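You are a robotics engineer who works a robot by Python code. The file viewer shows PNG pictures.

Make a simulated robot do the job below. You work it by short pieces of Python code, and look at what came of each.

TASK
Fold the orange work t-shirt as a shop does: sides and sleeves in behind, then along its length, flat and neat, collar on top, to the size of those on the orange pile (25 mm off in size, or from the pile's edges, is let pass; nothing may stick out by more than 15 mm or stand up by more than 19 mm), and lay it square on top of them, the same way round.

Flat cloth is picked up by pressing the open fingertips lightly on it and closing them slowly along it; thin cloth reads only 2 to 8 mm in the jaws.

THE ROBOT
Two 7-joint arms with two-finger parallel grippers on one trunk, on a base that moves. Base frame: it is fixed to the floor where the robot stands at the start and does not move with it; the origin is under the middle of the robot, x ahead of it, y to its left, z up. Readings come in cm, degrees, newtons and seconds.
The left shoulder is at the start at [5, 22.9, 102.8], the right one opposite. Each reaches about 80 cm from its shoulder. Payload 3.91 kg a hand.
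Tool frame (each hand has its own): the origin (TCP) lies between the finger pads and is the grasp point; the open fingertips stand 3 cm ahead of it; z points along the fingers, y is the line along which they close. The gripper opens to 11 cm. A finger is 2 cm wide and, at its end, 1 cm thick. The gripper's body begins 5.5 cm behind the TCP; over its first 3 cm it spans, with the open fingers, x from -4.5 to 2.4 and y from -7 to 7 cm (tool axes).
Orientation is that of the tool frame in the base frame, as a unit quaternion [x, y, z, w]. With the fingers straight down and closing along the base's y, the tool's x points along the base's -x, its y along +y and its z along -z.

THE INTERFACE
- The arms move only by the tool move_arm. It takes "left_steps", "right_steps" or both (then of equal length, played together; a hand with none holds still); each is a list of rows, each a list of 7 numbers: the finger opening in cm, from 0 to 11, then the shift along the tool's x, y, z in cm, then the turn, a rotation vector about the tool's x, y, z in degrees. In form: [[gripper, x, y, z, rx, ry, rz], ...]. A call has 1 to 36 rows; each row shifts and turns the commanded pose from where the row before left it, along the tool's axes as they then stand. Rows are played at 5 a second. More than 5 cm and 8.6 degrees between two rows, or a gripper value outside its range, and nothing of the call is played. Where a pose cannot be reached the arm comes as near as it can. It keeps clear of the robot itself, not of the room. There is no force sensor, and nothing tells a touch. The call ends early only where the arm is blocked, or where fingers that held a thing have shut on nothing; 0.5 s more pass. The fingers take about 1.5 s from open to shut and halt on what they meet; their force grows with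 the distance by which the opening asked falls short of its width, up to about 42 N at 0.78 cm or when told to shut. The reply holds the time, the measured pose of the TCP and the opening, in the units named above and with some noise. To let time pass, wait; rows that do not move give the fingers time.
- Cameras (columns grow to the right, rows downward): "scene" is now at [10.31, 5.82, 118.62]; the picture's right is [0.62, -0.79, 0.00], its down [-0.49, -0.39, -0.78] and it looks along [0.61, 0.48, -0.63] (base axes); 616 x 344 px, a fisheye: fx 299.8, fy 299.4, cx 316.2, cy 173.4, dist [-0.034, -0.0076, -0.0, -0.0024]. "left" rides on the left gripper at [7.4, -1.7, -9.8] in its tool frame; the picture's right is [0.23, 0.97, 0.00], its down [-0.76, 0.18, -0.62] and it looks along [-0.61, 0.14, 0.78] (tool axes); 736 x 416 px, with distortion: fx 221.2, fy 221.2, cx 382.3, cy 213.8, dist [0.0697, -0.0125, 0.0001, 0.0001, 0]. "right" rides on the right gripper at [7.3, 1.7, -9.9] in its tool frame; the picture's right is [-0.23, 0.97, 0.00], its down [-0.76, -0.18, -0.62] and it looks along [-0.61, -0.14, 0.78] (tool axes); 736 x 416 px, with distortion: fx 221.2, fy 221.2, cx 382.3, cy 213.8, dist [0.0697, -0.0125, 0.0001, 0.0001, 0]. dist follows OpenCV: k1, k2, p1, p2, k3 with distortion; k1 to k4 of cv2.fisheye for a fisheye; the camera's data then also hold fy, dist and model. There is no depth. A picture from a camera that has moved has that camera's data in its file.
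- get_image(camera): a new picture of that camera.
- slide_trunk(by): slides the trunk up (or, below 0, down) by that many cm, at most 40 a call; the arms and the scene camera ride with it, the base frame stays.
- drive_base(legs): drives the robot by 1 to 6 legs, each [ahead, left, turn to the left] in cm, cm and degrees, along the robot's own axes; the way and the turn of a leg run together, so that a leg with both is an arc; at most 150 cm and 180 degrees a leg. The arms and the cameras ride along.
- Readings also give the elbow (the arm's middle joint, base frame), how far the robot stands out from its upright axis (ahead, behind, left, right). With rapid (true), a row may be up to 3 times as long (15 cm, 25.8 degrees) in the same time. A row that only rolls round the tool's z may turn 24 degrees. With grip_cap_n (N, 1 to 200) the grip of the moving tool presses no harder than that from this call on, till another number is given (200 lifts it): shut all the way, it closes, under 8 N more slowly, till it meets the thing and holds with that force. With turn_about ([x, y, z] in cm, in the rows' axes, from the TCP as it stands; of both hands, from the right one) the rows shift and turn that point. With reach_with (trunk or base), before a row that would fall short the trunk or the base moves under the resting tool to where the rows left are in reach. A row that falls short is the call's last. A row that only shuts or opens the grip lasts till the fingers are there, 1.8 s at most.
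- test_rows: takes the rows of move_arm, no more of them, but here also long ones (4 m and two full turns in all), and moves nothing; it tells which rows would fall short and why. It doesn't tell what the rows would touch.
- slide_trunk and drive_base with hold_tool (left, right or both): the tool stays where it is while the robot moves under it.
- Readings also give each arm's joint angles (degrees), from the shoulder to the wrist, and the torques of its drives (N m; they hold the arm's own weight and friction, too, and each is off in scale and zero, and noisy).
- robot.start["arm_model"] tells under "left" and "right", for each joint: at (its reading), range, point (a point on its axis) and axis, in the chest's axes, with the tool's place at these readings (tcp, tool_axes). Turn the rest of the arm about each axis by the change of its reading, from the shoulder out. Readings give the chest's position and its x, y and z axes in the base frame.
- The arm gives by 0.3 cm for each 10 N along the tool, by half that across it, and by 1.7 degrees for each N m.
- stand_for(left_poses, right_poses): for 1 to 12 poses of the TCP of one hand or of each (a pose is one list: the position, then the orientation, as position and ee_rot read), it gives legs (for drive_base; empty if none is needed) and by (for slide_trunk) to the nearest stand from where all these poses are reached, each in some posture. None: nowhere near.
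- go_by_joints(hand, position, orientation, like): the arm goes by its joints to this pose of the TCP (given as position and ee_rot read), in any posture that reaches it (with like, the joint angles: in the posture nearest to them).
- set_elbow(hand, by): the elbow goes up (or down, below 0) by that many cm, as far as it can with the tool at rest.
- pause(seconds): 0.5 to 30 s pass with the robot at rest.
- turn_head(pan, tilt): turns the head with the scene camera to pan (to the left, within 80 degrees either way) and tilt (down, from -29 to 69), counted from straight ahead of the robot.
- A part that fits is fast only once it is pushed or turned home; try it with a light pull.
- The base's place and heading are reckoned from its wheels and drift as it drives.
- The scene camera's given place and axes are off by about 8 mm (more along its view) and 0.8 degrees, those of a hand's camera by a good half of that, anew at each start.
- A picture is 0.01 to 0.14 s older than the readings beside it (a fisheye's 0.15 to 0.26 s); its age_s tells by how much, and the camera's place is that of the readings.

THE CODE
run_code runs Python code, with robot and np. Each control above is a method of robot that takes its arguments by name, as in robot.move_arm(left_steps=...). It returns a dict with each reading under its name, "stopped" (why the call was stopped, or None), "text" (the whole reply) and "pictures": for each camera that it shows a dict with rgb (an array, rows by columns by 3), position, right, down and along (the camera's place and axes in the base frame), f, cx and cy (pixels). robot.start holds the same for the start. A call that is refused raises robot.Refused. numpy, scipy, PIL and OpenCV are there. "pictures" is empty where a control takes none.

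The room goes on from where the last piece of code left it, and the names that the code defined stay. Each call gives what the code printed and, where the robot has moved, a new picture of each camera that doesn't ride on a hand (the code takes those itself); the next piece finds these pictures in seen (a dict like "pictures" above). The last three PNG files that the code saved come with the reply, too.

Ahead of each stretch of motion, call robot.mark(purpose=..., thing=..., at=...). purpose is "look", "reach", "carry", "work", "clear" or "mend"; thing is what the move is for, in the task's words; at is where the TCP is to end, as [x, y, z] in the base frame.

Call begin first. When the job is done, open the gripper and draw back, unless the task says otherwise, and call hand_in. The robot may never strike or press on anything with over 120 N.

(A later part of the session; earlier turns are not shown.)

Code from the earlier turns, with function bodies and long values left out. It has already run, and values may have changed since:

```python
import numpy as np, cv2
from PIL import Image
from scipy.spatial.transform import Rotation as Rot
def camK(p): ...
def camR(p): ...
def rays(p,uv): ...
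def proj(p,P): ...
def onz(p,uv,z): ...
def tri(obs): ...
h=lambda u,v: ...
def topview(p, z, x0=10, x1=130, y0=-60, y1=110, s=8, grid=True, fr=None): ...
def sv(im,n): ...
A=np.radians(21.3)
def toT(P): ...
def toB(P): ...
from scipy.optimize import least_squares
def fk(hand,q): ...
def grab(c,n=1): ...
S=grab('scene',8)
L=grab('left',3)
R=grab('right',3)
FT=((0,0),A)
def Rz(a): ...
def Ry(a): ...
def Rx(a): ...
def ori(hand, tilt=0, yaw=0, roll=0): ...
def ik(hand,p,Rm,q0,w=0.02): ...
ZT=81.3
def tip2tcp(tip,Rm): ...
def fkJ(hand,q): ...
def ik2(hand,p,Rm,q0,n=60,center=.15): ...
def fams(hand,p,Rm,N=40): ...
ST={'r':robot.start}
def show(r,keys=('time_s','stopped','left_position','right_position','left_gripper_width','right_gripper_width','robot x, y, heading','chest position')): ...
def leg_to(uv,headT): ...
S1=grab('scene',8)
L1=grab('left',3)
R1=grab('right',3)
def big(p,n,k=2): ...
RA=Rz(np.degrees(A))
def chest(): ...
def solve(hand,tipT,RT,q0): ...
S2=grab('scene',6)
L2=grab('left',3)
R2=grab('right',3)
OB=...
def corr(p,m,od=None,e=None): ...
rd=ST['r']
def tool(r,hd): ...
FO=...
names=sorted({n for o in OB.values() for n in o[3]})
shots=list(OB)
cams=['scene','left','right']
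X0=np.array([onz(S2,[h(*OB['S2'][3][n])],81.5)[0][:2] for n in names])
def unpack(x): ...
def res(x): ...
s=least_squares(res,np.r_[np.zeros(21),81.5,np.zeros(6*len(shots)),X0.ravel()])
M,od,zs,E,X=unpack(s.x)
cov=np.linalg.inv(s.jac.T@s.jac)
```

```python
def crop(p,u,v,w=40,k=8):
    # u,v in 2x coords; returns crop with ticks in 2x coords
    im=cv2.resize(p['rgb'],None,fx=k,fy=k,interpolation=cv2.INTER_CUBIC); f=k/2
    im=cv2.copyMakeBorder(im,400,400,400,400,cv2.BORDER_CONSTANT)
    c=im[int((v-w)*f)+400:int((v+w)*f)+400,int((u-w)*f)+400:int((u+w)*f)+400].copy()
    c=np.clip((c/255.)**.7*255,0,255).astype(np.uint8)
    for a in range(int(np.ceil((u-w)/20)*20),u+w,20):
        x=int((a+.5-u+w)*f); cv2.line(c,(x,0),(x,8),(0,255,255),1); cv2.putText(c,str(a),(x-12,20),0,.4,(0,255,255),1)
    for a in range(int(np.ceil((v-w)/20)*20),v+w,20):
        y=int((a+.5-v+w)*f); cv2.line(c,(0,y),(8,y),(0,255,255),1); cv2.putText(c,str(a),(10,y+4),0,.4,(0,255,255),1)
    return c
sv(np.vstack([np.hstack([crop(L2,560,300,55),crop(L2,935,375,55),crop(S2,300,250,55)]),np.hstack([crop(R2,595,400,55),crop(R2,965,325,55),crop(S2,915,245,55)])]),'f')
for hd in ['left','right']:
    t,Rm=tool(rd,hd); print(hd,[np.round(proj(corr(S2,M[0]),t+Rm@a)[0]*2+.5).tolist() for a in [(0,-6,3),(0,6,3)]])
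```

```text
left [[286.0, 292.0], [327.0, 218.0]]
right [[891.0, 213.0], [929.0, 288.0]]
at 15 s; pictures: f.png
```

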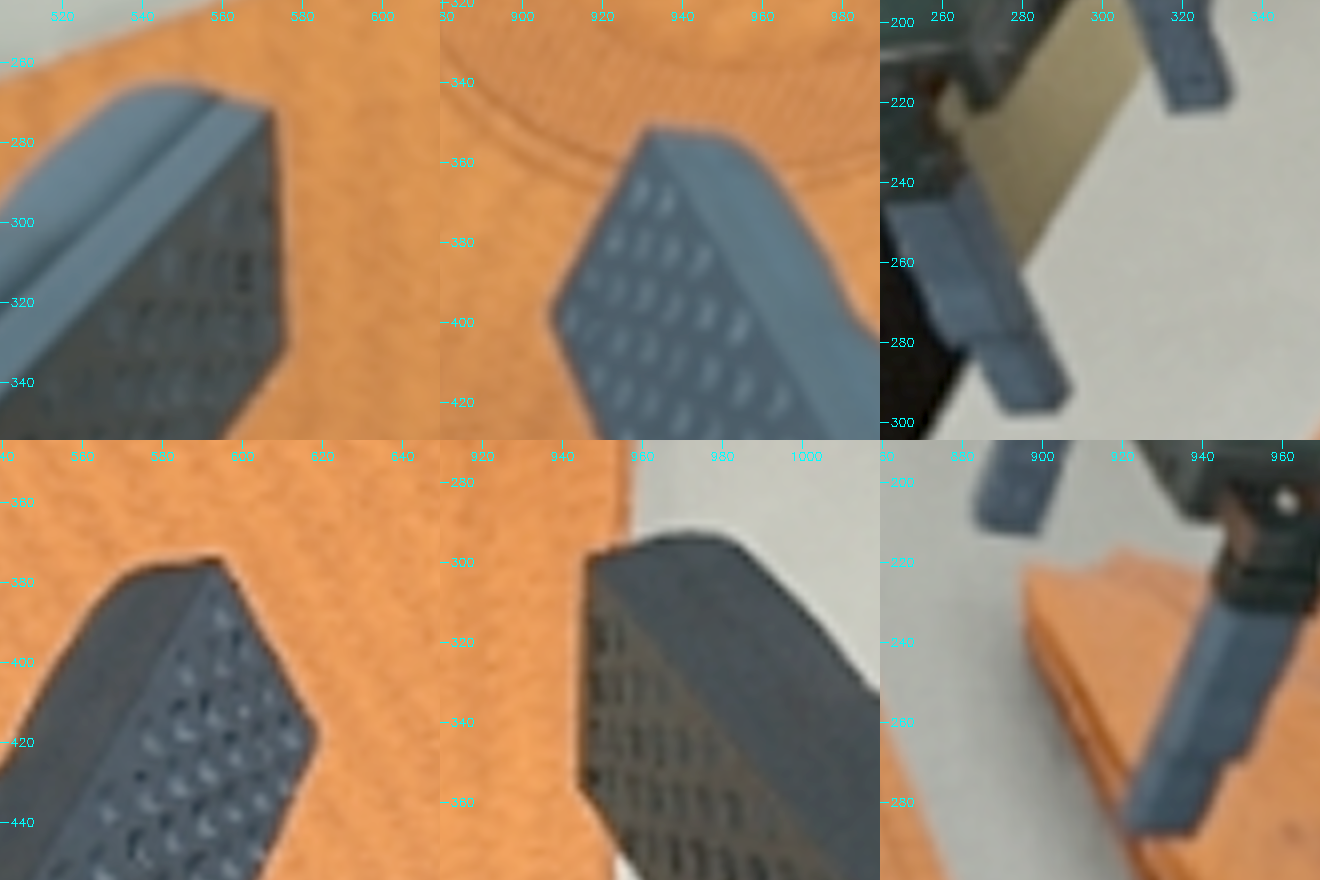

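```python
FO={'left':(L2,[((1,-5.5,3),(573,272)),((-1,-5.5,3),(576.5,332)),((1,5.5,3),(931.5,351.5)),((-1,5.5,3),(906.5,399))]),
    'right':(R2,[((1,-5.5,3),(594.5,374)),((-1,-5.5,3),(619,418)),((1,5.5,3),(946,298.5)),((-1,5.5,3),(944,356))])}
SF={'left':[((0,5.5,3),(324,222)),((0,-6.4,3),(282,297))],'right':[((0,-5.5,3),(892,213)),((0,6.4,3),(929,288))]}
rd2=rd
def res(x):
    M,od,z,E,X=unpack(x); out=[]
    for i,k in enumerate(shots):
        p,c,st,o=OB[k]; q=corr(p,M[cams.index(c)],od if st==0 else None,E[i])
        P=[[*X[names.index(n)],z-(.3 if n=='TC' else 0)] for n in o]; out.append(((proj(q,P)-[h(*v) for v in o.values()])/.7).ravel())
        out.append(E[i]/([.1]*3+[.1]*3 if c=='scene' else [.2]*3+[.2]*3))
    for hd,(p,ls) in FO.items():
        t,Rm=tool(rd2,hd); q=corr(p,M[cams.index(hd)])
        out.append(((proj(q,[t+Rm@a for a,b in ls])-[h(*b) for a,b in ls])/1.).ravel())
        e=E[shots.index('L2' if hd=='left' else 'R2')]
        out.append(((proj(corr(S2,M[0],None,E[1]),[t+e[:3]+Rm@a for a,b in SF[hd]])-[h(*b) for a,b in SF[hd]])/1.).ravel())
    out+= [M[0]/[.6,.6,.9,.6,.6,.6],M[1]/[.4,.4,.5,.45,.45,.45],M[2]/[.4,.4,.5,.45,.45,.45],od/[.6,.6,.5]]
    return np.concatenate(out)
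s=least_squares(res,s.x)
M,od,zs,E,X=unpack(s.x); cov=np.linalg.inv(s.jac.T@s.jac)
print('cost',s.cost,len(s.fun),'z',zs,np.sqrt(cov[21,21])); print(M,od); print(E)
PT={n:toT([*x,zs]) for n,x in zip(names,X)}
for n in PT: print(n,PT[n])
def cal(p,c): return corr(p,M[cams.index(c)])
for hd,p in [('left',L2),('right',R2)]:
    print(hd,'in own frame',{n:np.round(toT(onz(cal(p,hd),[h(*v)],zs-E[shots.index(hd[0].upper()+'2')][2])[0]),2).tolist() for n,v in OB[hd[0].upper()+'2'][3].items()})
# pile corners
S2c=cal(S2,'scene'); R1c=cal(R1,'right'); S1c=cal(S1,'scene'); S0c=corr(S,M[0],od); R2c=cal(R2,'right')
X_,e_=tri([(S2c,h(1119,383)),(R1c,h(281,376)),(S0c,h(1186,420))]); print('pile near right',toT(X_),e_)
X_,e_=tri([(S2c,h(986,324)),(R1c,h(473,412)),(S0c,h(1045,331))]); print('logo',toT(X_),e_)
X_,e_=tri([(S2c,h(1056,311)),(R1c,h(392,440)),(S0c,h(1126,341))]); print('logo2',toT(X_),e_)
```

```text
cost 31.76983191681161 215 z 80.0030544788603 0.15731635606768468
[[ 1.23  0.44  0.31  0.59 -0.12 -0.38]
 [ 0.29  0.75  0.8  -0.01  0.11 -0.19]
 [-0.13 -0.02  0.45 -0.09 -0.44 -0.17]] [-0.03 -0.21 -0.26]
[[ 0.01 -0.02 -0.03  0.01  0.03 -0.02]
 [ 0.   -0.01  0.02 -0.01 -0.01  0.01]
 [ 0.06 -0.01 -0.07  0.    0.02 -0.06]
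 [-0.11  0.06  0.11  0.14  0.01  0.11]
 [ 0.04 -0.03  0.06  0.02 -0.04 -0.05]
 [-0.12 -0.02  0.07  0.1   0.08  0.04]
 [-0.08 -0.07 -0.18  0.07  0.08 -0.04]
 [ 0.15  0.19  0.05  0.1  -0.17 -0.19]]
TC [41.69 66.17 80.  ]
af [105.19  20.86  80.  ]
an [55.42 21.45 80.  ]
cf [88.26 50.1  80.  ]
cn [72.73 50.15 80.  ]
g0 [72.49 24.95 80.  ]
g1 [88.31 27.09 80.  ]
hf [104.43 -19.92  80.  ]
hn [ 55.33 -19.75  80.  ]
lf [110.51  19.79  80.  ]
ln [50.83 19.55 80.  ]
sf [101.91  43.91  80.  ]
sn [59.34 44.2  80.  ]
tf [118.37  32.81  80.  ]
tn [42.5  33.11 80.  ]
left in own frame {'cn': [72.89, 50.16, 80.18], 'cf': [88.44, 50.07, 80.18], 'sn': [59.47, 44.2, 80.18], 'sf': [102.02, 43.98, 80.18], 'g0': [72.65, 24.65, 80.18]}
right in own frame {'hn': [55.0, -19.94, 79.95], 'hf': [103.91, -19.94, 79.95]}
pile near right [ 58.15 -53.63  83.03] [0.21, 0.44, 0.23]
logo [ 68.66 -32.99  83.32] [0.35, 0.37, 0.15]
logo2 [ 70.74 -47.26  83.7 ] [0.27, 0.41, 0.15]
at 15 s; pictures: none, as the robot has not moved
```

```python
ZT=79.8
sv(np.hstack([topview(S1c,83.2,50,100,-60,-18,s=16,fr=FT),topview(R1c,83.2,50,100,-60,-18,s=16,fr=FT)]),'pile')
sv(topview(cal(L2,'left'),80.15,50,95,25,60,s=20,fr=FT),'sh')
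```

```text
at 15 s; pictures: pile.png, sh.png
```

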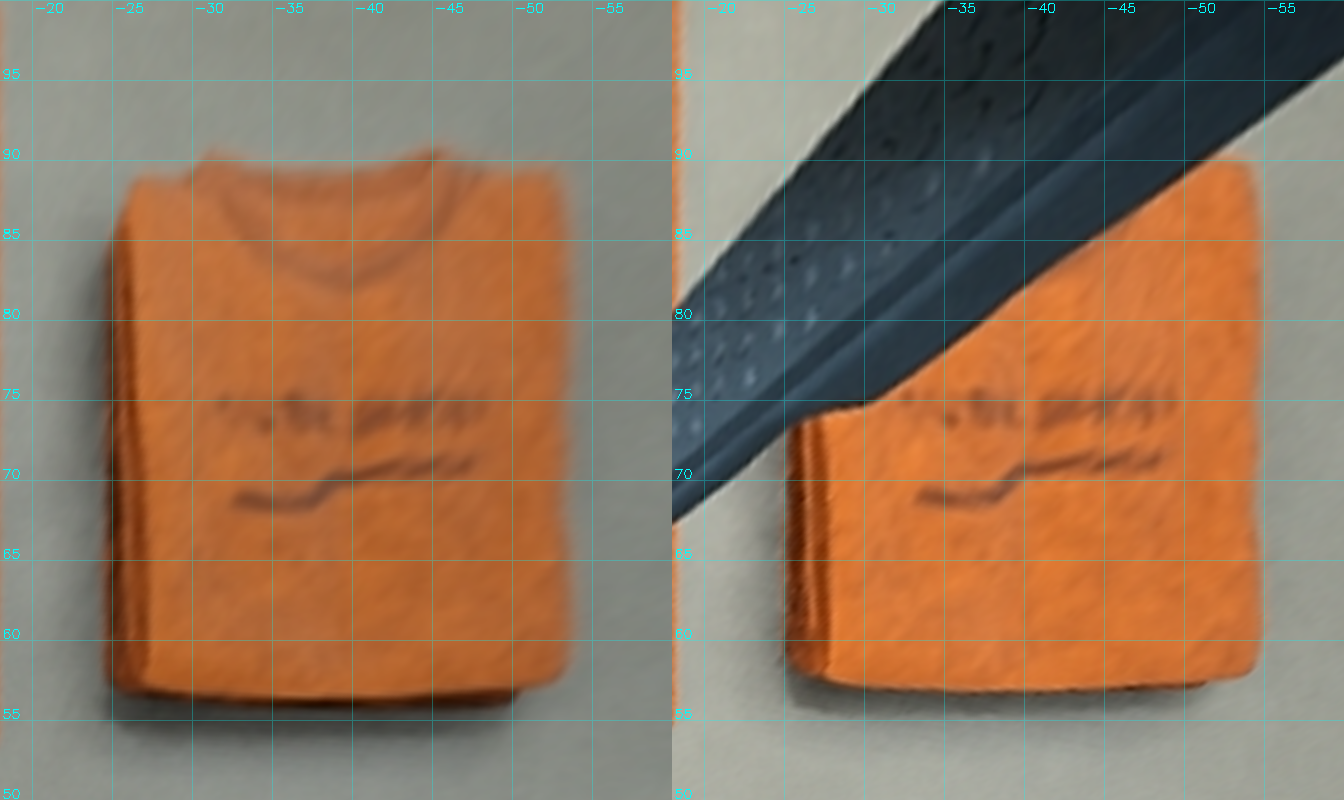

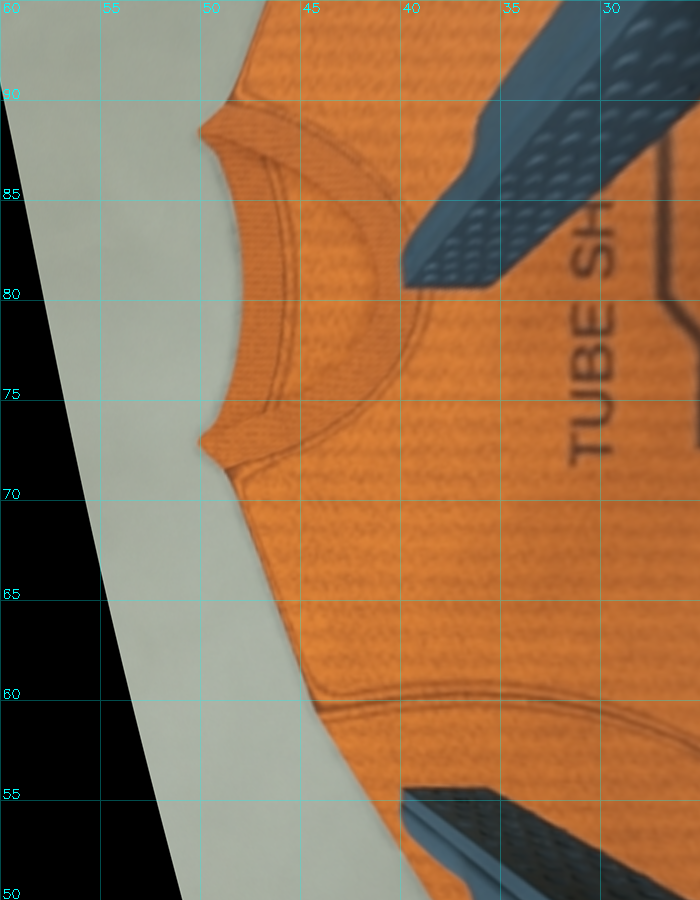

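```python
from scipy.spatial.transform import Slerp
from scipy.interpolate import PchipInterpolator
def meas(hd,r=None):
    t,Rm=tool(r or ST['r'],hd); return toT(t+3*Rm[:,2]),RA.T@Rm
CMD={'left':(np.array([66.5,46,96.3]),ori('left'),11.),'right':(np.array([66.5,-16,96.3]),ori('right'),11.)}
def mkrows(hd,poses):
    tip,Rm,g=CMD[hd]; p=tip2tcp(tip,Rm); rows=[]
    for tip2,R2_,g2 in poses:
        p2=tip2tcp(tip2,R2_); rows.append([float(g2),*(Rm.T@(p2-p)).tolist(),*np.degrees(Rot.from_matrix(Rm.T@R2_).as_rotvec()).tolist()]); p,Rm=p2,R2_
    return rows
def ease(n,a=.25):
    t=(np.arange(n)+.5)/n; v=np.minimum(1,np.minimum(t,1-t)/a); v=np.maximum(v,.05); return np.cumsum(v)/v.sum()
def line(hd,tip,Rm=None,g=None,n=8,frm=None,a=.25):
    t0,R0,g0=frm or CMD[hd]; Rm=R0 if Rm is None else Rm; g=g0 if g is None else g
    sl=Slerp([0,1],Rot.from_matrix([R0,Rm]))
    return [(t0+(np.array(tip)-t0)*s,sl(min(s,1)).as_matrix(),g0+(g-g0)*s) for s in ease(n,a)]
def rep(r):
    print('t',r['time_s'],'stopped',r['stopped'],'chest z',r['chest position'][2])
    for hd in ['left','right']:
        t,Rm=meas(hd,r); print(' ',hd,'tip',t,'err',t-CMD[hd][0],'rot',np.round(np.degrees(Rot.from_matrix(Rm@CMD[hd][1].T).as_rotvec()),1),'g',r[hd+'_gripper_width'],'q',np.round(r[hd+'_joint angles']).astype(int).tolist(),'tq',r[hd+'_joint torques'])
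def play(left=None,right=None,test=False,**kw):
    a={}
    if left is not None: a['left_steps']=mkrows('left',left)
    if right is not None: a['right_steps']=mkrows('right',right)
    if test: r=robot.test_rows(**a); print(r['text']); return r
    r=robot.move_arm(**a,**kw); ST['r']=r
    if left is not None: CMD['left']=left[-1]
    if right is not None: CMD['right']=right[-1]
    rep(r); return r
def mark(purpose,thing,tip): robot.mark(purpose=purpose,thing=thing,at=[float(v) for v in toB(np.array(tip)+[0,0,3])])
SH='orange work t-shirt'
GL=np.array([67.2,44.6]); GR=np.array([66.1,-18.3])
mark('reach',SH,[*GL,79.8])
r=play(line('left',[*GL,81.2],g=5.5,n=9),line('right',[*GR,81.2],g=5.5,n=9))
print(r['text'])
L3=grab('left',3); R3=grab('right',3); rd3=r
big(L3,'l'); big(R3,'r')
```

```text
t 17.2 stopped None chest z 116.94
  left tip [67.16 44.59 81.16] err [-0.04 -0.01 -0.04] rot [0.1 0.1 0.1] g 5.64 q [81, 41, -101, 66, 90, -72, -65] tq [16.15, 0.77, 5.32, -0.75, 0.05, -0.01, -0.04]
  right tip [ 66.13 -18.31  81.16] err [ 0.03 -0.01 -0.04] rot [ 0.   0.  -0.1] g 5.66 q [84, 43, -106, 70, 93, -69, -63] tq [13.92, 1.11, 4.97, -0.58, -0.18, -0.1, 0.1]
time_s: 17.2
left_position: [46.38, 65.94, 84.16]
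left_ee_rot: [0.563, 0.826, 0.0, -0.001]
left_gripper_width: 5.64
left_joint angles: [80.6, 40.9, -100.6, 65.7, 90.2, -71.8, -64.6]
left_joint torques: [16.15, 0.77, 5.32, -0.75, 0.05, -0.01, -0.04]
left_elbow: [17.8, 65.89, 112.51]
right_position: [68.26, 6.96, 84.16]
right_ee_rot: [0.825, -0.565, 0.0, 0.0]
right_gripper_width: 5.66
right_joint angles: [83.6, 42.9, -106.1, 69.8, 92.7, -69.2, -62.7]
right_joint torques: [13.92, 1.11, 4.97, -0.58, -0.18, -0.1, 0.1]
right_elbow: [48.21, -12.81, 113.7]
left joints allow a turn about the tool's z of: [100.0, -230.0]
right joints allow a turn about the tool's z of: [230.0, -110.0]
trunk travel left (down, up): [-38.8, 11.5]
robot x, y, heading: [5.8, 16.52, 21.4]
stands out: [61.0, 30.0, 48.0, 49.0]
chest position: [5.78, 16.35, 116.94]
chest axes: [[0.9307, 0.3659, 0.0001], [-0.3659, 0.9307, 0.0], [-0.0001, 0.0, 1.0]]
head pan, tilt: [0.0, 48.0]
at 17 s; pictures: scene, l.png, r.png
```

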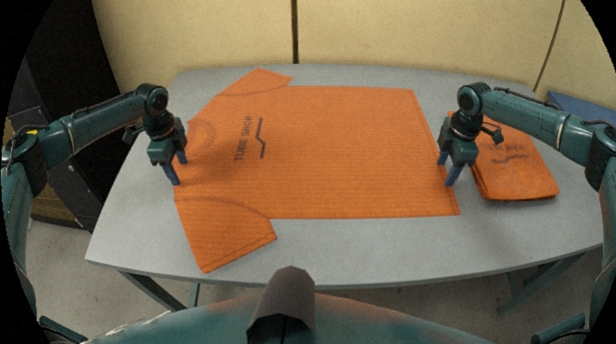

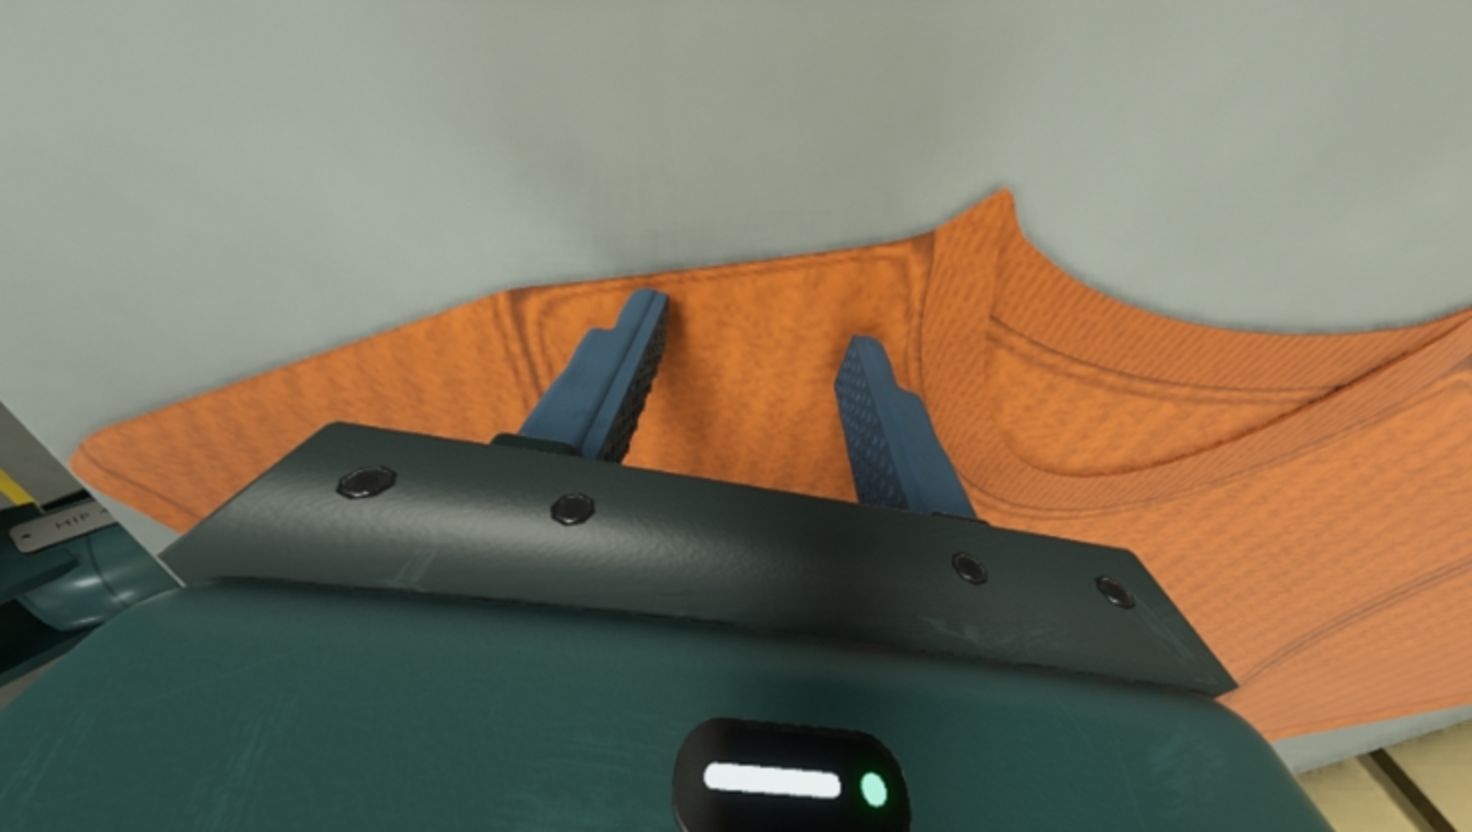

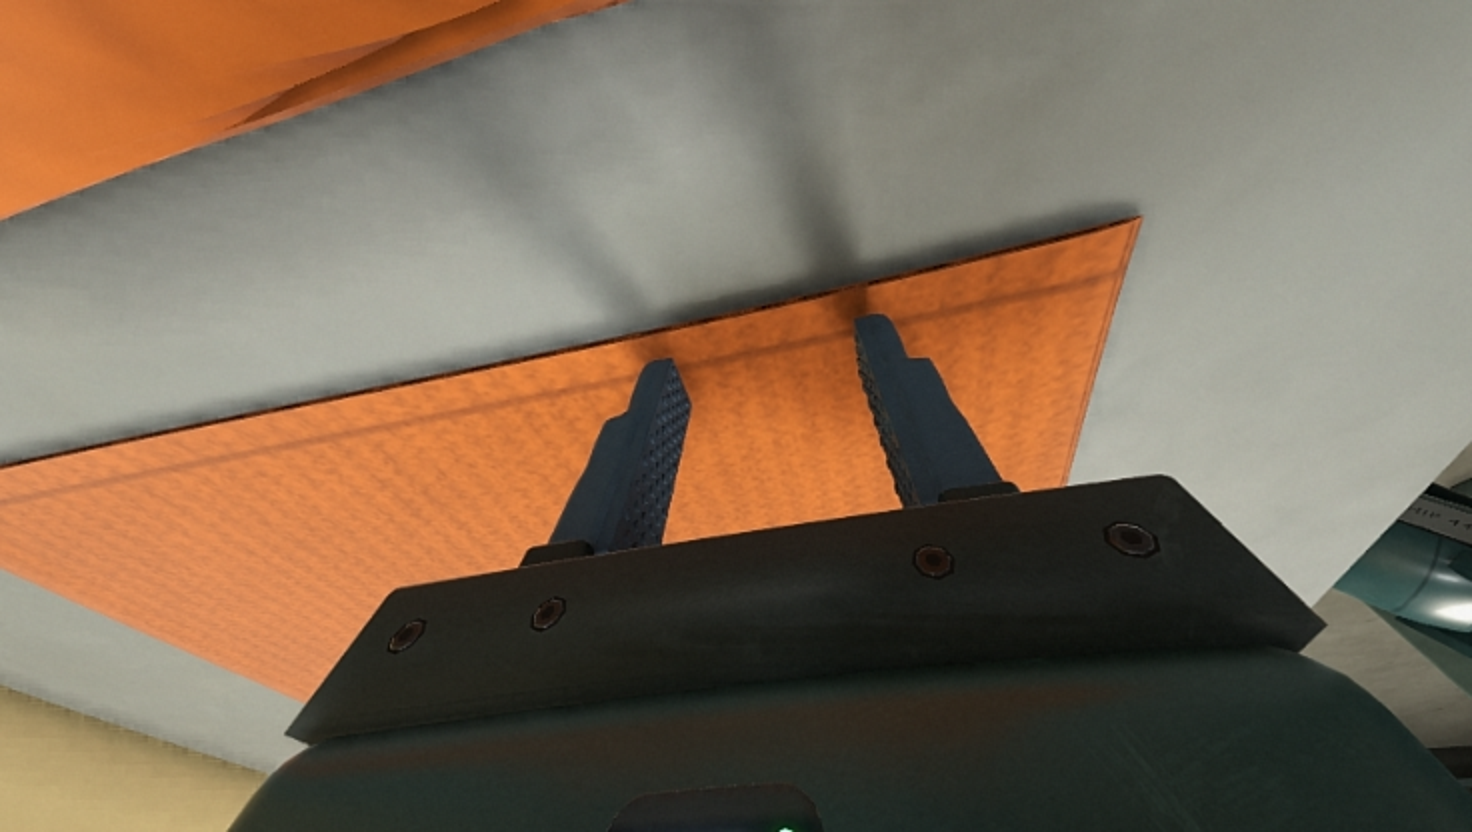

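```python
for hd,pa,pb,prs in [('left',L2,L3,[((890,160),(1007,188)),((638,216),(510,290)),((857,184),(934,231))]),('right',R2,R3,[((969,85),(1141,215))])]:
    for a,b in prs:
        X_,e_=tri([(cal(pa,hd),h(*a)),(cal(pb,hd),h(*b))]); print(hd,toT(X_),e_)
# photometric height: compare top views of both pictures for trial heights
for hd,pa,pb,box in [('left',L2,L3,(72,78,41,47)),('left',L2,L3,(58,62,40,45)),('right',R2,R3,(53,62,-22,-15)),('right',R2,R3,(72,84,-22,-17))]:
    sc=[]
    zz=np.arange(79.2,81.0,.1)
    for z in zz:
        a=topview(cal(pa,hd),z,*box,s=15,grid=False,fr=FT).astype(float); b=topview(cal(pb,hd),z,*box,s=15,grid=False,fr=FT).astype(float)
        a=cv2.GaussianBlur(a,(0,0),1.5)-cv2.GaussianBlur(a,(0,0),8); b=cv2.GaussianBlur(b,(0,0),1.5)-cv2.GaussianBlur(b,(0,0),8)
        sc.append((a*b).sum()/np.sqrt((a*a).sum()*(b*b).sum()))
    print(hd,box,zz[np.argmax(sc)],max(sc))
```

```text
left [72.95 50.1  79.96] [0.03, 0.03]
left [59.51 44.23 80.33] [0.02, 0.02]
left [71.63 48.63 79.73] [0.0, 0.0]
right [ 55.07 -19.88  79.97] [0.09, 0.09]
left (72, 78, 41, 47) 80.19999999999995 0.2902989064822187
left (58, 62, 40, 45) 80.29999999999994 0.6740788206011823
right (53, 62, -22, -15) 80.49999999999993 0.6332007657004552
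right (72, 84, -22, -17) 80.59999999999992 0.8593309727533149
at 17 s; pictures: none, as the robot has not moved
```

```python
def force(r,r0,hd):
    q=r[hd+'_joint angles']; T,Rm,pts,J=fkJ(hd,q); dt=np.array(r[hd+'_joint torques'])-r0[hd+'_joint torques']
    return np.linalg.lstsq(J[:3].T/100,dt,rcond=None)[0]
r=play(line('left',[*GL,79.75],n=4),line('right',[*GR,79.95],n=4))
print([force(r,rd3,hd) for hd in ['left','right']])
```

```text
t 18.5 stopped None chest z 116.94
  left tip [67.28 44.62 80.48] err [0.08 0.02 0.73] rot [ 0.  -0.4  0.2] g 5.36 q [80, 40, -100, 64, 90, -71, -65] tq [9.6, -0.71, 2.38, -0.44, 0.26, 0.18, -0.03]
  right tip [ 66.11 -18.27  80.05] err [0.01 0.03 0.1 ] rot [ 0.1 -0.1 -0.1] g 5.38 q [82, 42, -106, 68, 92, -68, -63] tq [12.55, 1.01, 3.97, -1.11, -0.1, -0.1, 0.07]
[array([  1.53,  -1.83, -13.74]), array([ 1.24, -0.42, -3.77])]
at 19 s; pictures: scene
```

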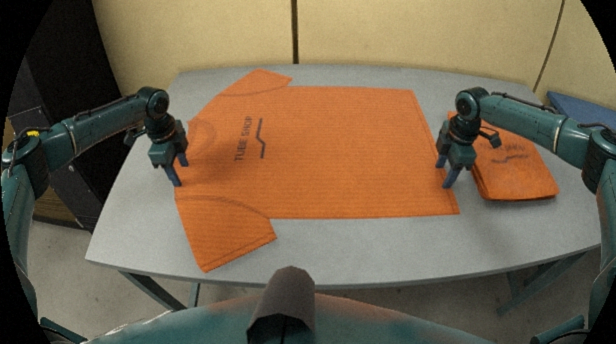

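```python
def closing(hd,tip,n=13):
    t0,Rm,g0=CMD[hd]; out=[(np.array(tip,float),Rm,g0)]
    return out+[(np.array(tip,float),Rm,g) for g in np.linspace(g0,0,n+1)[1:]]+[(np.array(tip,float),Rm,0.)]
r=play(closing('left',[*GL,80.25]),closing('right',[*GR,79.83]))
print([force(r,rd3,hd) for hd in ['left','right']])
def hands(k=2,n=2):
    l=cal(grab('left',n),'left'); rr=cal(grab('right',n),'right'); big(l,'l',k); big(rr,'r',k); return l,rr
L4,R4=hands()
```

```text
t 24.2 stopped None chest z 116.92
  left tip [67.25 44.58 80.52] err [ 0.05 -0.02  0.27] rot [-0.1  0.1  0. ] g 0.36 q [79, 40, -100, 64, 90, -72, -66] tq [13.52, 0.21, 4.0, -0.56, 0.05, 0.12, 0.0]
  right tip [ 66.17 -18.21  80.07] err [0.07 0.09 0.24] rot [-0.1 -0.1  0. ] g 0.67 q [82, 42, -106, 68, 92, -68, -63] tq [10.67, 0.65, 3.33, -0.57, -0.04, -0.21, 0.1]
[array([ 0.6 , -0.68, -5.62]), array([ 0.32,  0.43, -6.71])]
at 24 s; pictures: scene, l.png, r.png
```

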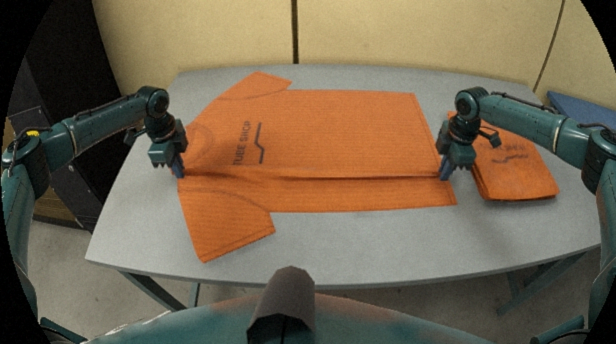

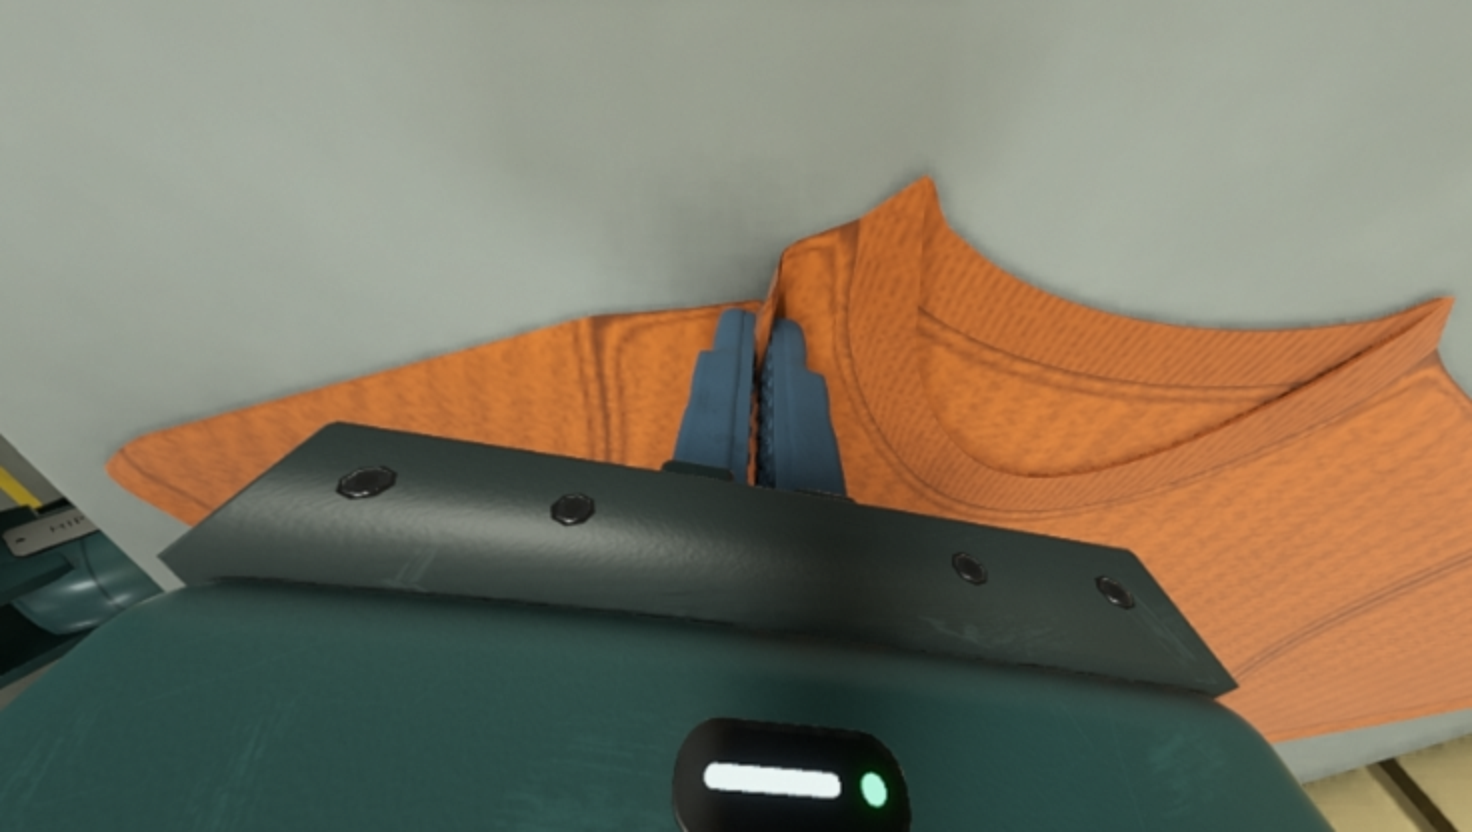

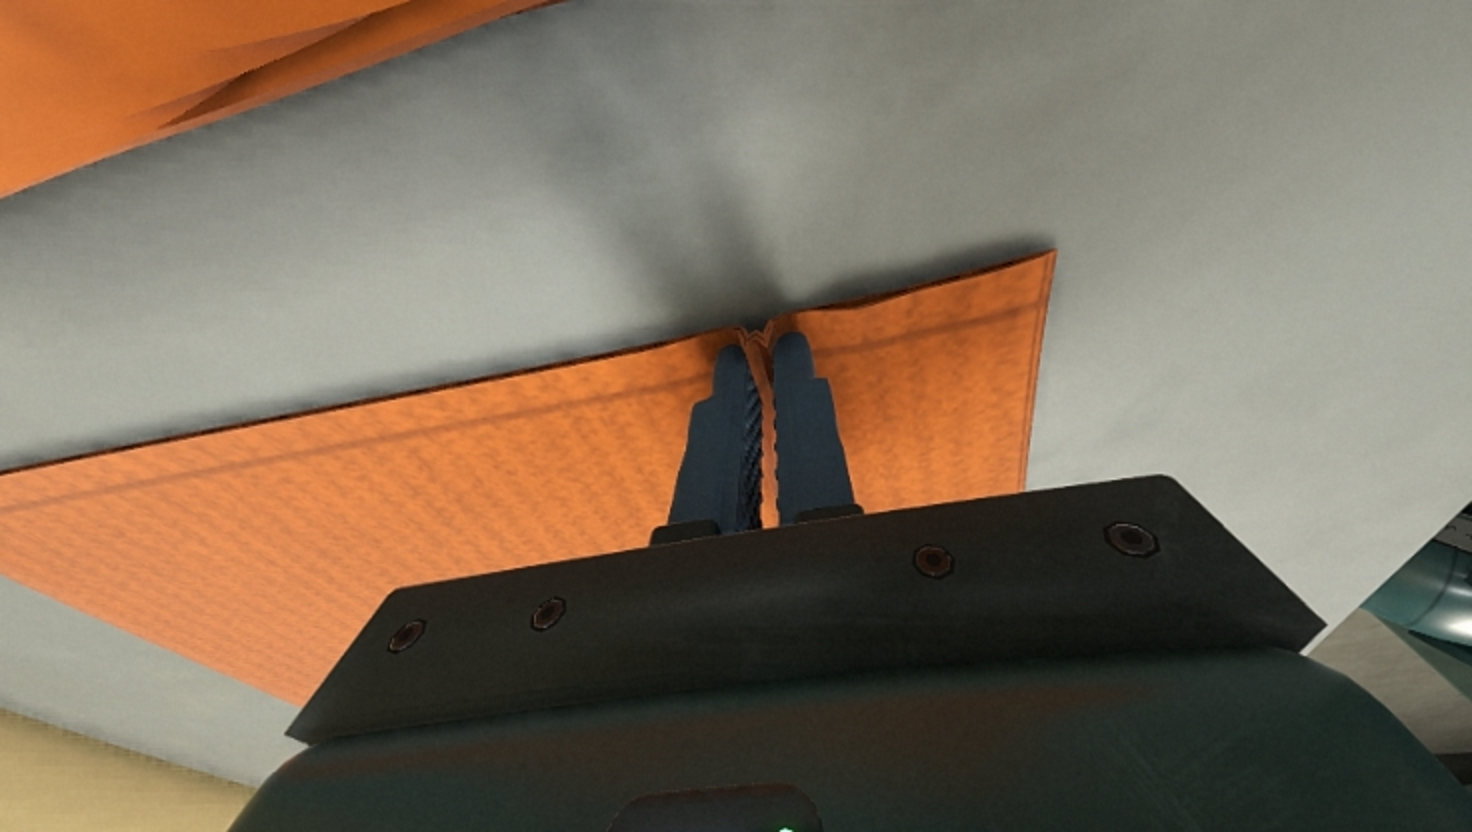

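```python
S4=cal(grab('scene',6),'scene')
sv(np.hstack([crop(L4,770,310,80),crop(R4,760,350,80)]),'f')
sv(topview(S4,80.2,35,125,-30,60,s=12,fr=FT),'t1')
print(toT(onz(R4,[h(1056,250)],80.3)),toT(onz(cal(R3,'right'),[h(1141,215)],80.3)))
print(toT(onz(L4,[h(929,176),h(590,316),h(1453,297)],80.3)),toT(onz(cal(L3,'left'),[h(1007,188),h(510,290)],80.3)))
```

```text
[[ 58.05 -19.98  80.3 ]] [[ 55.36 -19.95  80.3 ]]
[[70.5  49.94 80.3 ]
 [62.11 44.21 80.3 ]
 [86.03 50.03 80.3 ]] [[72.78 50.1  80.3 ]
 [59.51 44.2  80.3 ]]
at 24 s; pictures: f.png, t1.png
```

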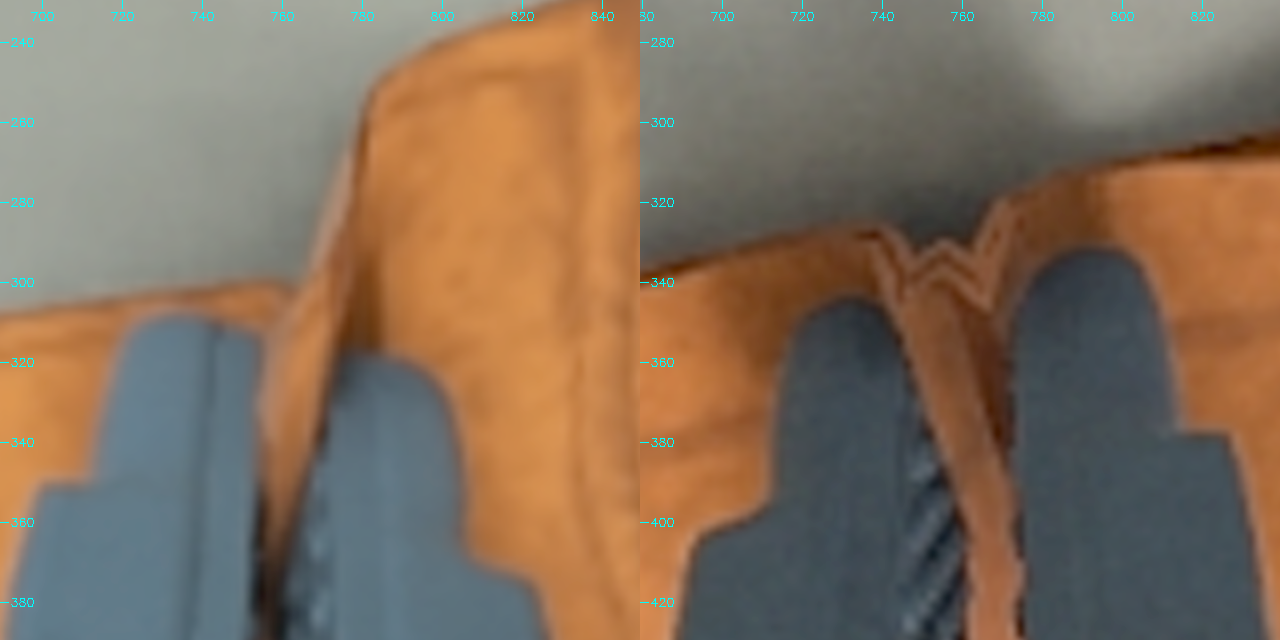

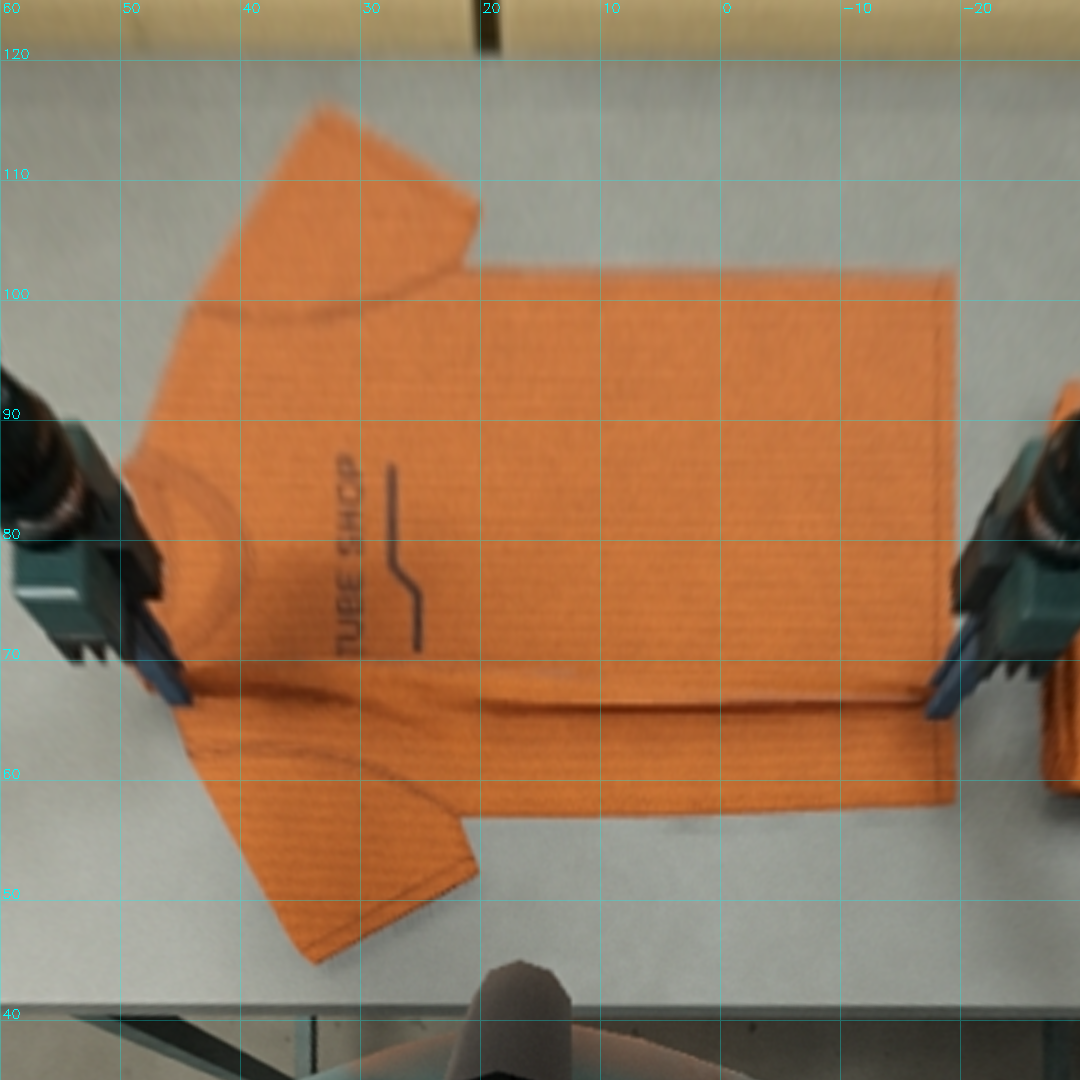

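```python
ZL,ZR=80.3,79.9   # table height as each hand reckons it
def path2(way,n,a=.15,g=0.):
    # way rows: uL,uR,vL,vR,H,tilt ; smooth curve, even speed
    way=np.array(way,float); d=np.r_[0,np.cumsum(np.linalg.norm(np.diff(np.c_[way[:,0],way[:,4],way[:,5]*.15],axis=0),axis=1))]
    f=PchipInterpolator(d/d[-1],way); W=f(np.minimum(ease(n,a),1))
    return ([(np.array([w[0],w[2],ZL+w[4]]),ori('left',w[5]),g) for w in W],[(np.array([w[1],w[3],ZR+w[4]]),ori('right',w[5]),g) for w in W])
way=[[67.2,66.1,44.6,-18.3,-.06,0],[67,65.9,44.75,-18.45,5,3],[63,62,44.8,-18.5,22,22],[56,55.3,44.8,-18.5,40,38],[51,50.5,44.8,-18.5,51,45]]
pl,pr=path2(way,26)
r=play(pl,pr,test=True)
```

```text
every row is in reach
at 24 s; pictures: scene
```

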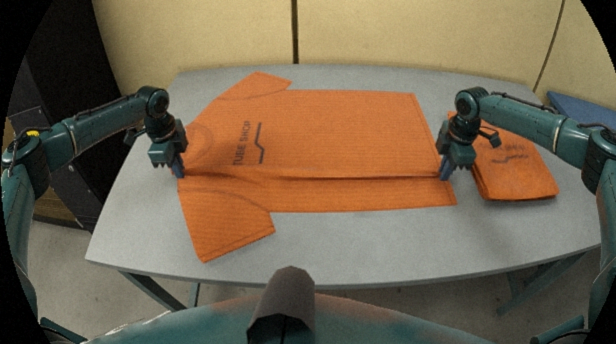

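```python
mark('work',SH,pl[-1][0])
r=play(pl,pr)
L5,R5=hands(); S5=cal(grab('scene',4),'scene'); big(S5,'s')
```

```text
t 29.9 stopped None chest z 116.77
  left tip [ 50.99  44.77 131.26] err [-0.01 -0.03 -0.04] rot [-0.2  0.4 -0.2] g 0.36 q [132, 68, -72, 113, 96, -105, -44] tq [7.99, -5.88, 4.06, -4.02, -0.67, 0.41, -0.04]
  right tip [ 50.52 -18.47 130.87] err [ 0.02  0.03 -0.03] rot [-0.3  0.   0.2] g 0.61 q [139, 70, -79, 115, 97, -102, -44] tq [5.35, -4.41, 3.49, -3.17, -0.82, 0.31, 0.12]
at 31 s; pictures: scene, l.png, r.png, s.png
```

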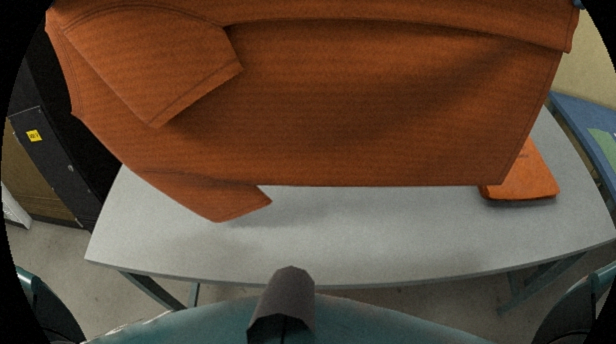

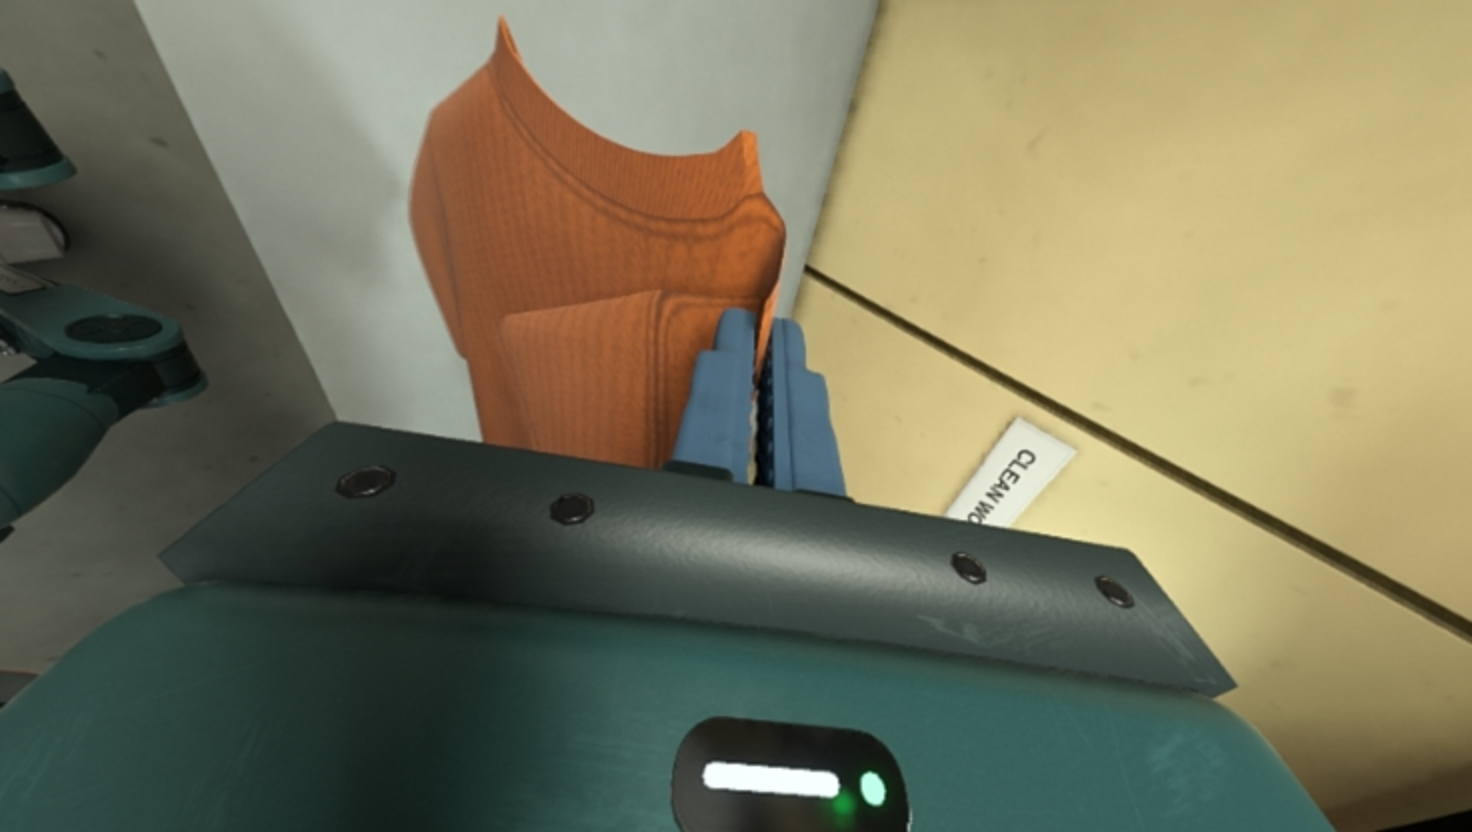

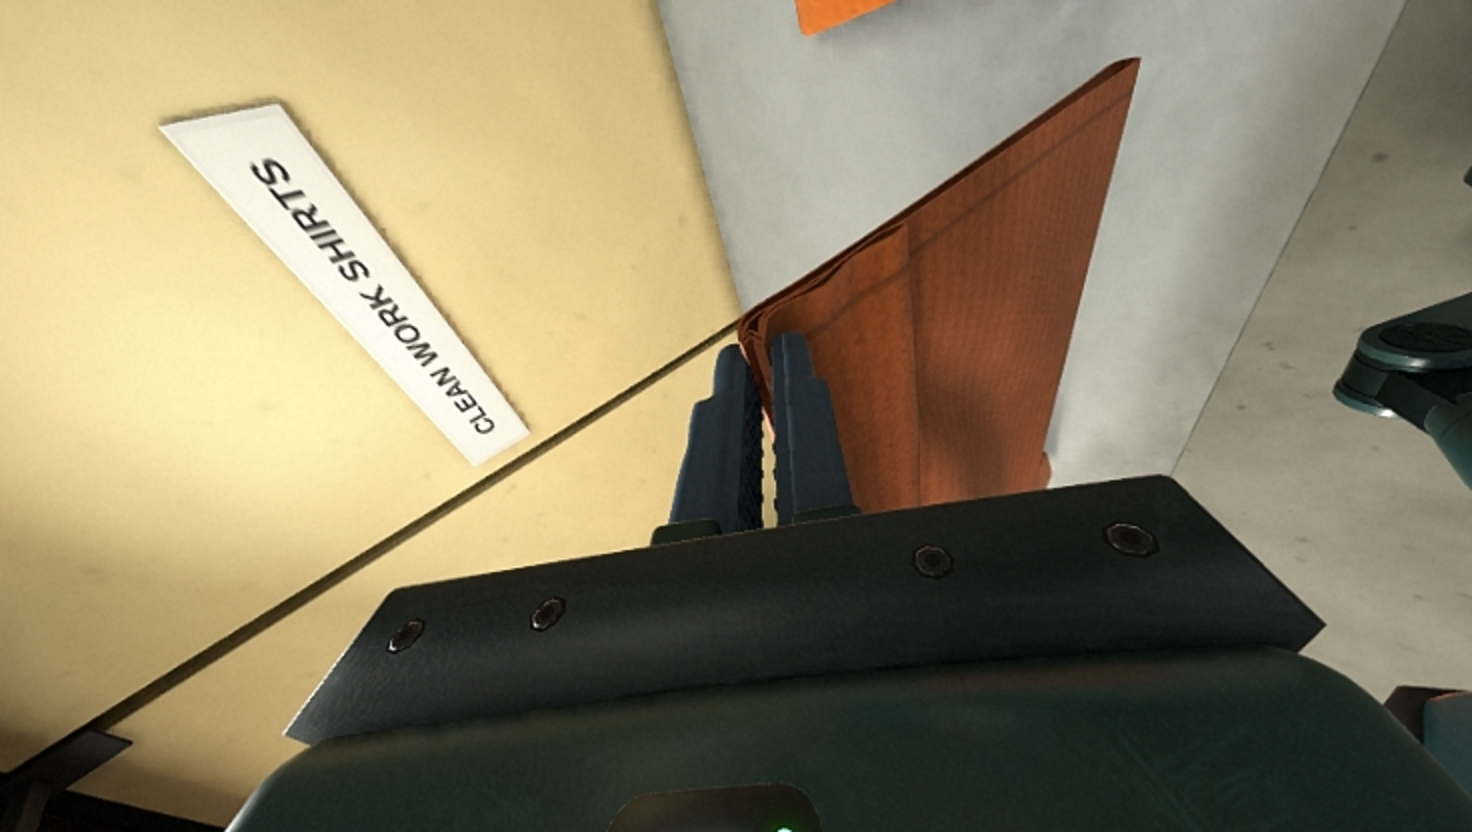

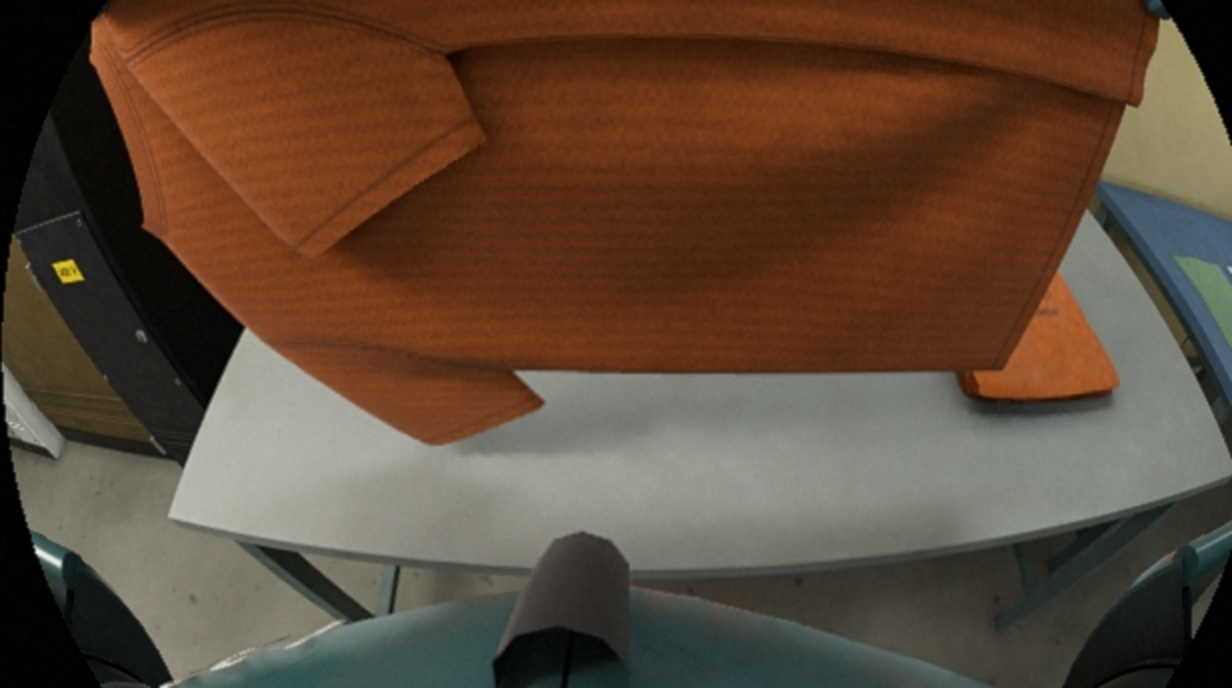

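```python
for n,o in [('far hem',[(S5,h(1003,369)),(R5,h(1140,58))]),('near hem',[(S5,h(1139,107)),(R5,h(905,222))]),('far collar',[(S5,h(143,228)),(L5,h(503,16))]),('near collar',[(S5,h(91,57)),(L5,h(748,131))]),('near sl tip',[(S5,h(310,257)),(L5,h(502,320))]),('far sl low',[(S5,h(544,403)),(L5,h(465,360))]),('far sl tip',[(S5,h(437,445)),(L5,h(410,205))]),('far sl tip',[(S5,h(437,445)),(R5,h(1047,452))])]:
    X_,e_=tri(o); print(n,toT(X_),e_)
def onu(p,uv,u):
    d=toT(rays(p,uv)); o=toT(p['position']); return o+d*((u-o[0])/d[:,0])[:,None]
print(onu(S5,[h(437,445),h(544,403),h(514,371),h(750,372),h(1003,369),h(310,257),h(486,141),h(446,53),h(750,36),h(1139,107)],51))
```

```text
far hem [ 50.71 -20.22  95.94] [0.07, 0.07]
near hem [ 50.26 -20.17 122.68] [0.26, 0.26]
far collar [ 52.12  50.09 111.94] [0.21, 0.21]
near collar [ 53.07  49.67 127.22] [0.05, 0.05]
near sl tip [ 51.28  33.75 107.97] [0.21, 0.21]
far sl low [52.88 19.4  89.77] [0.33, 0.33]
far sl tip [53.8  31.9  80.61] [0.09, 0.09]
far sl tip [56.06 33.39 75.31] [0.92, 0.92]
[[ 51.    30.19  84.97]
 [ 51.    19.13  91.84]
 [ 51.    20.96  95.93]
 [ 51.     3.06  95.7 ]
 [ 51.   -20.65  95.49]
 [ 51.    33.75 107.96]
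 [ 51.    19.8  115.43]
 [ 51.    21.21 120.86]
 [ 51.     6.21 121.38]
 [ 51.   -21.36 122.26]]
at 31 s; pictures: none, as the robot has not moved
```

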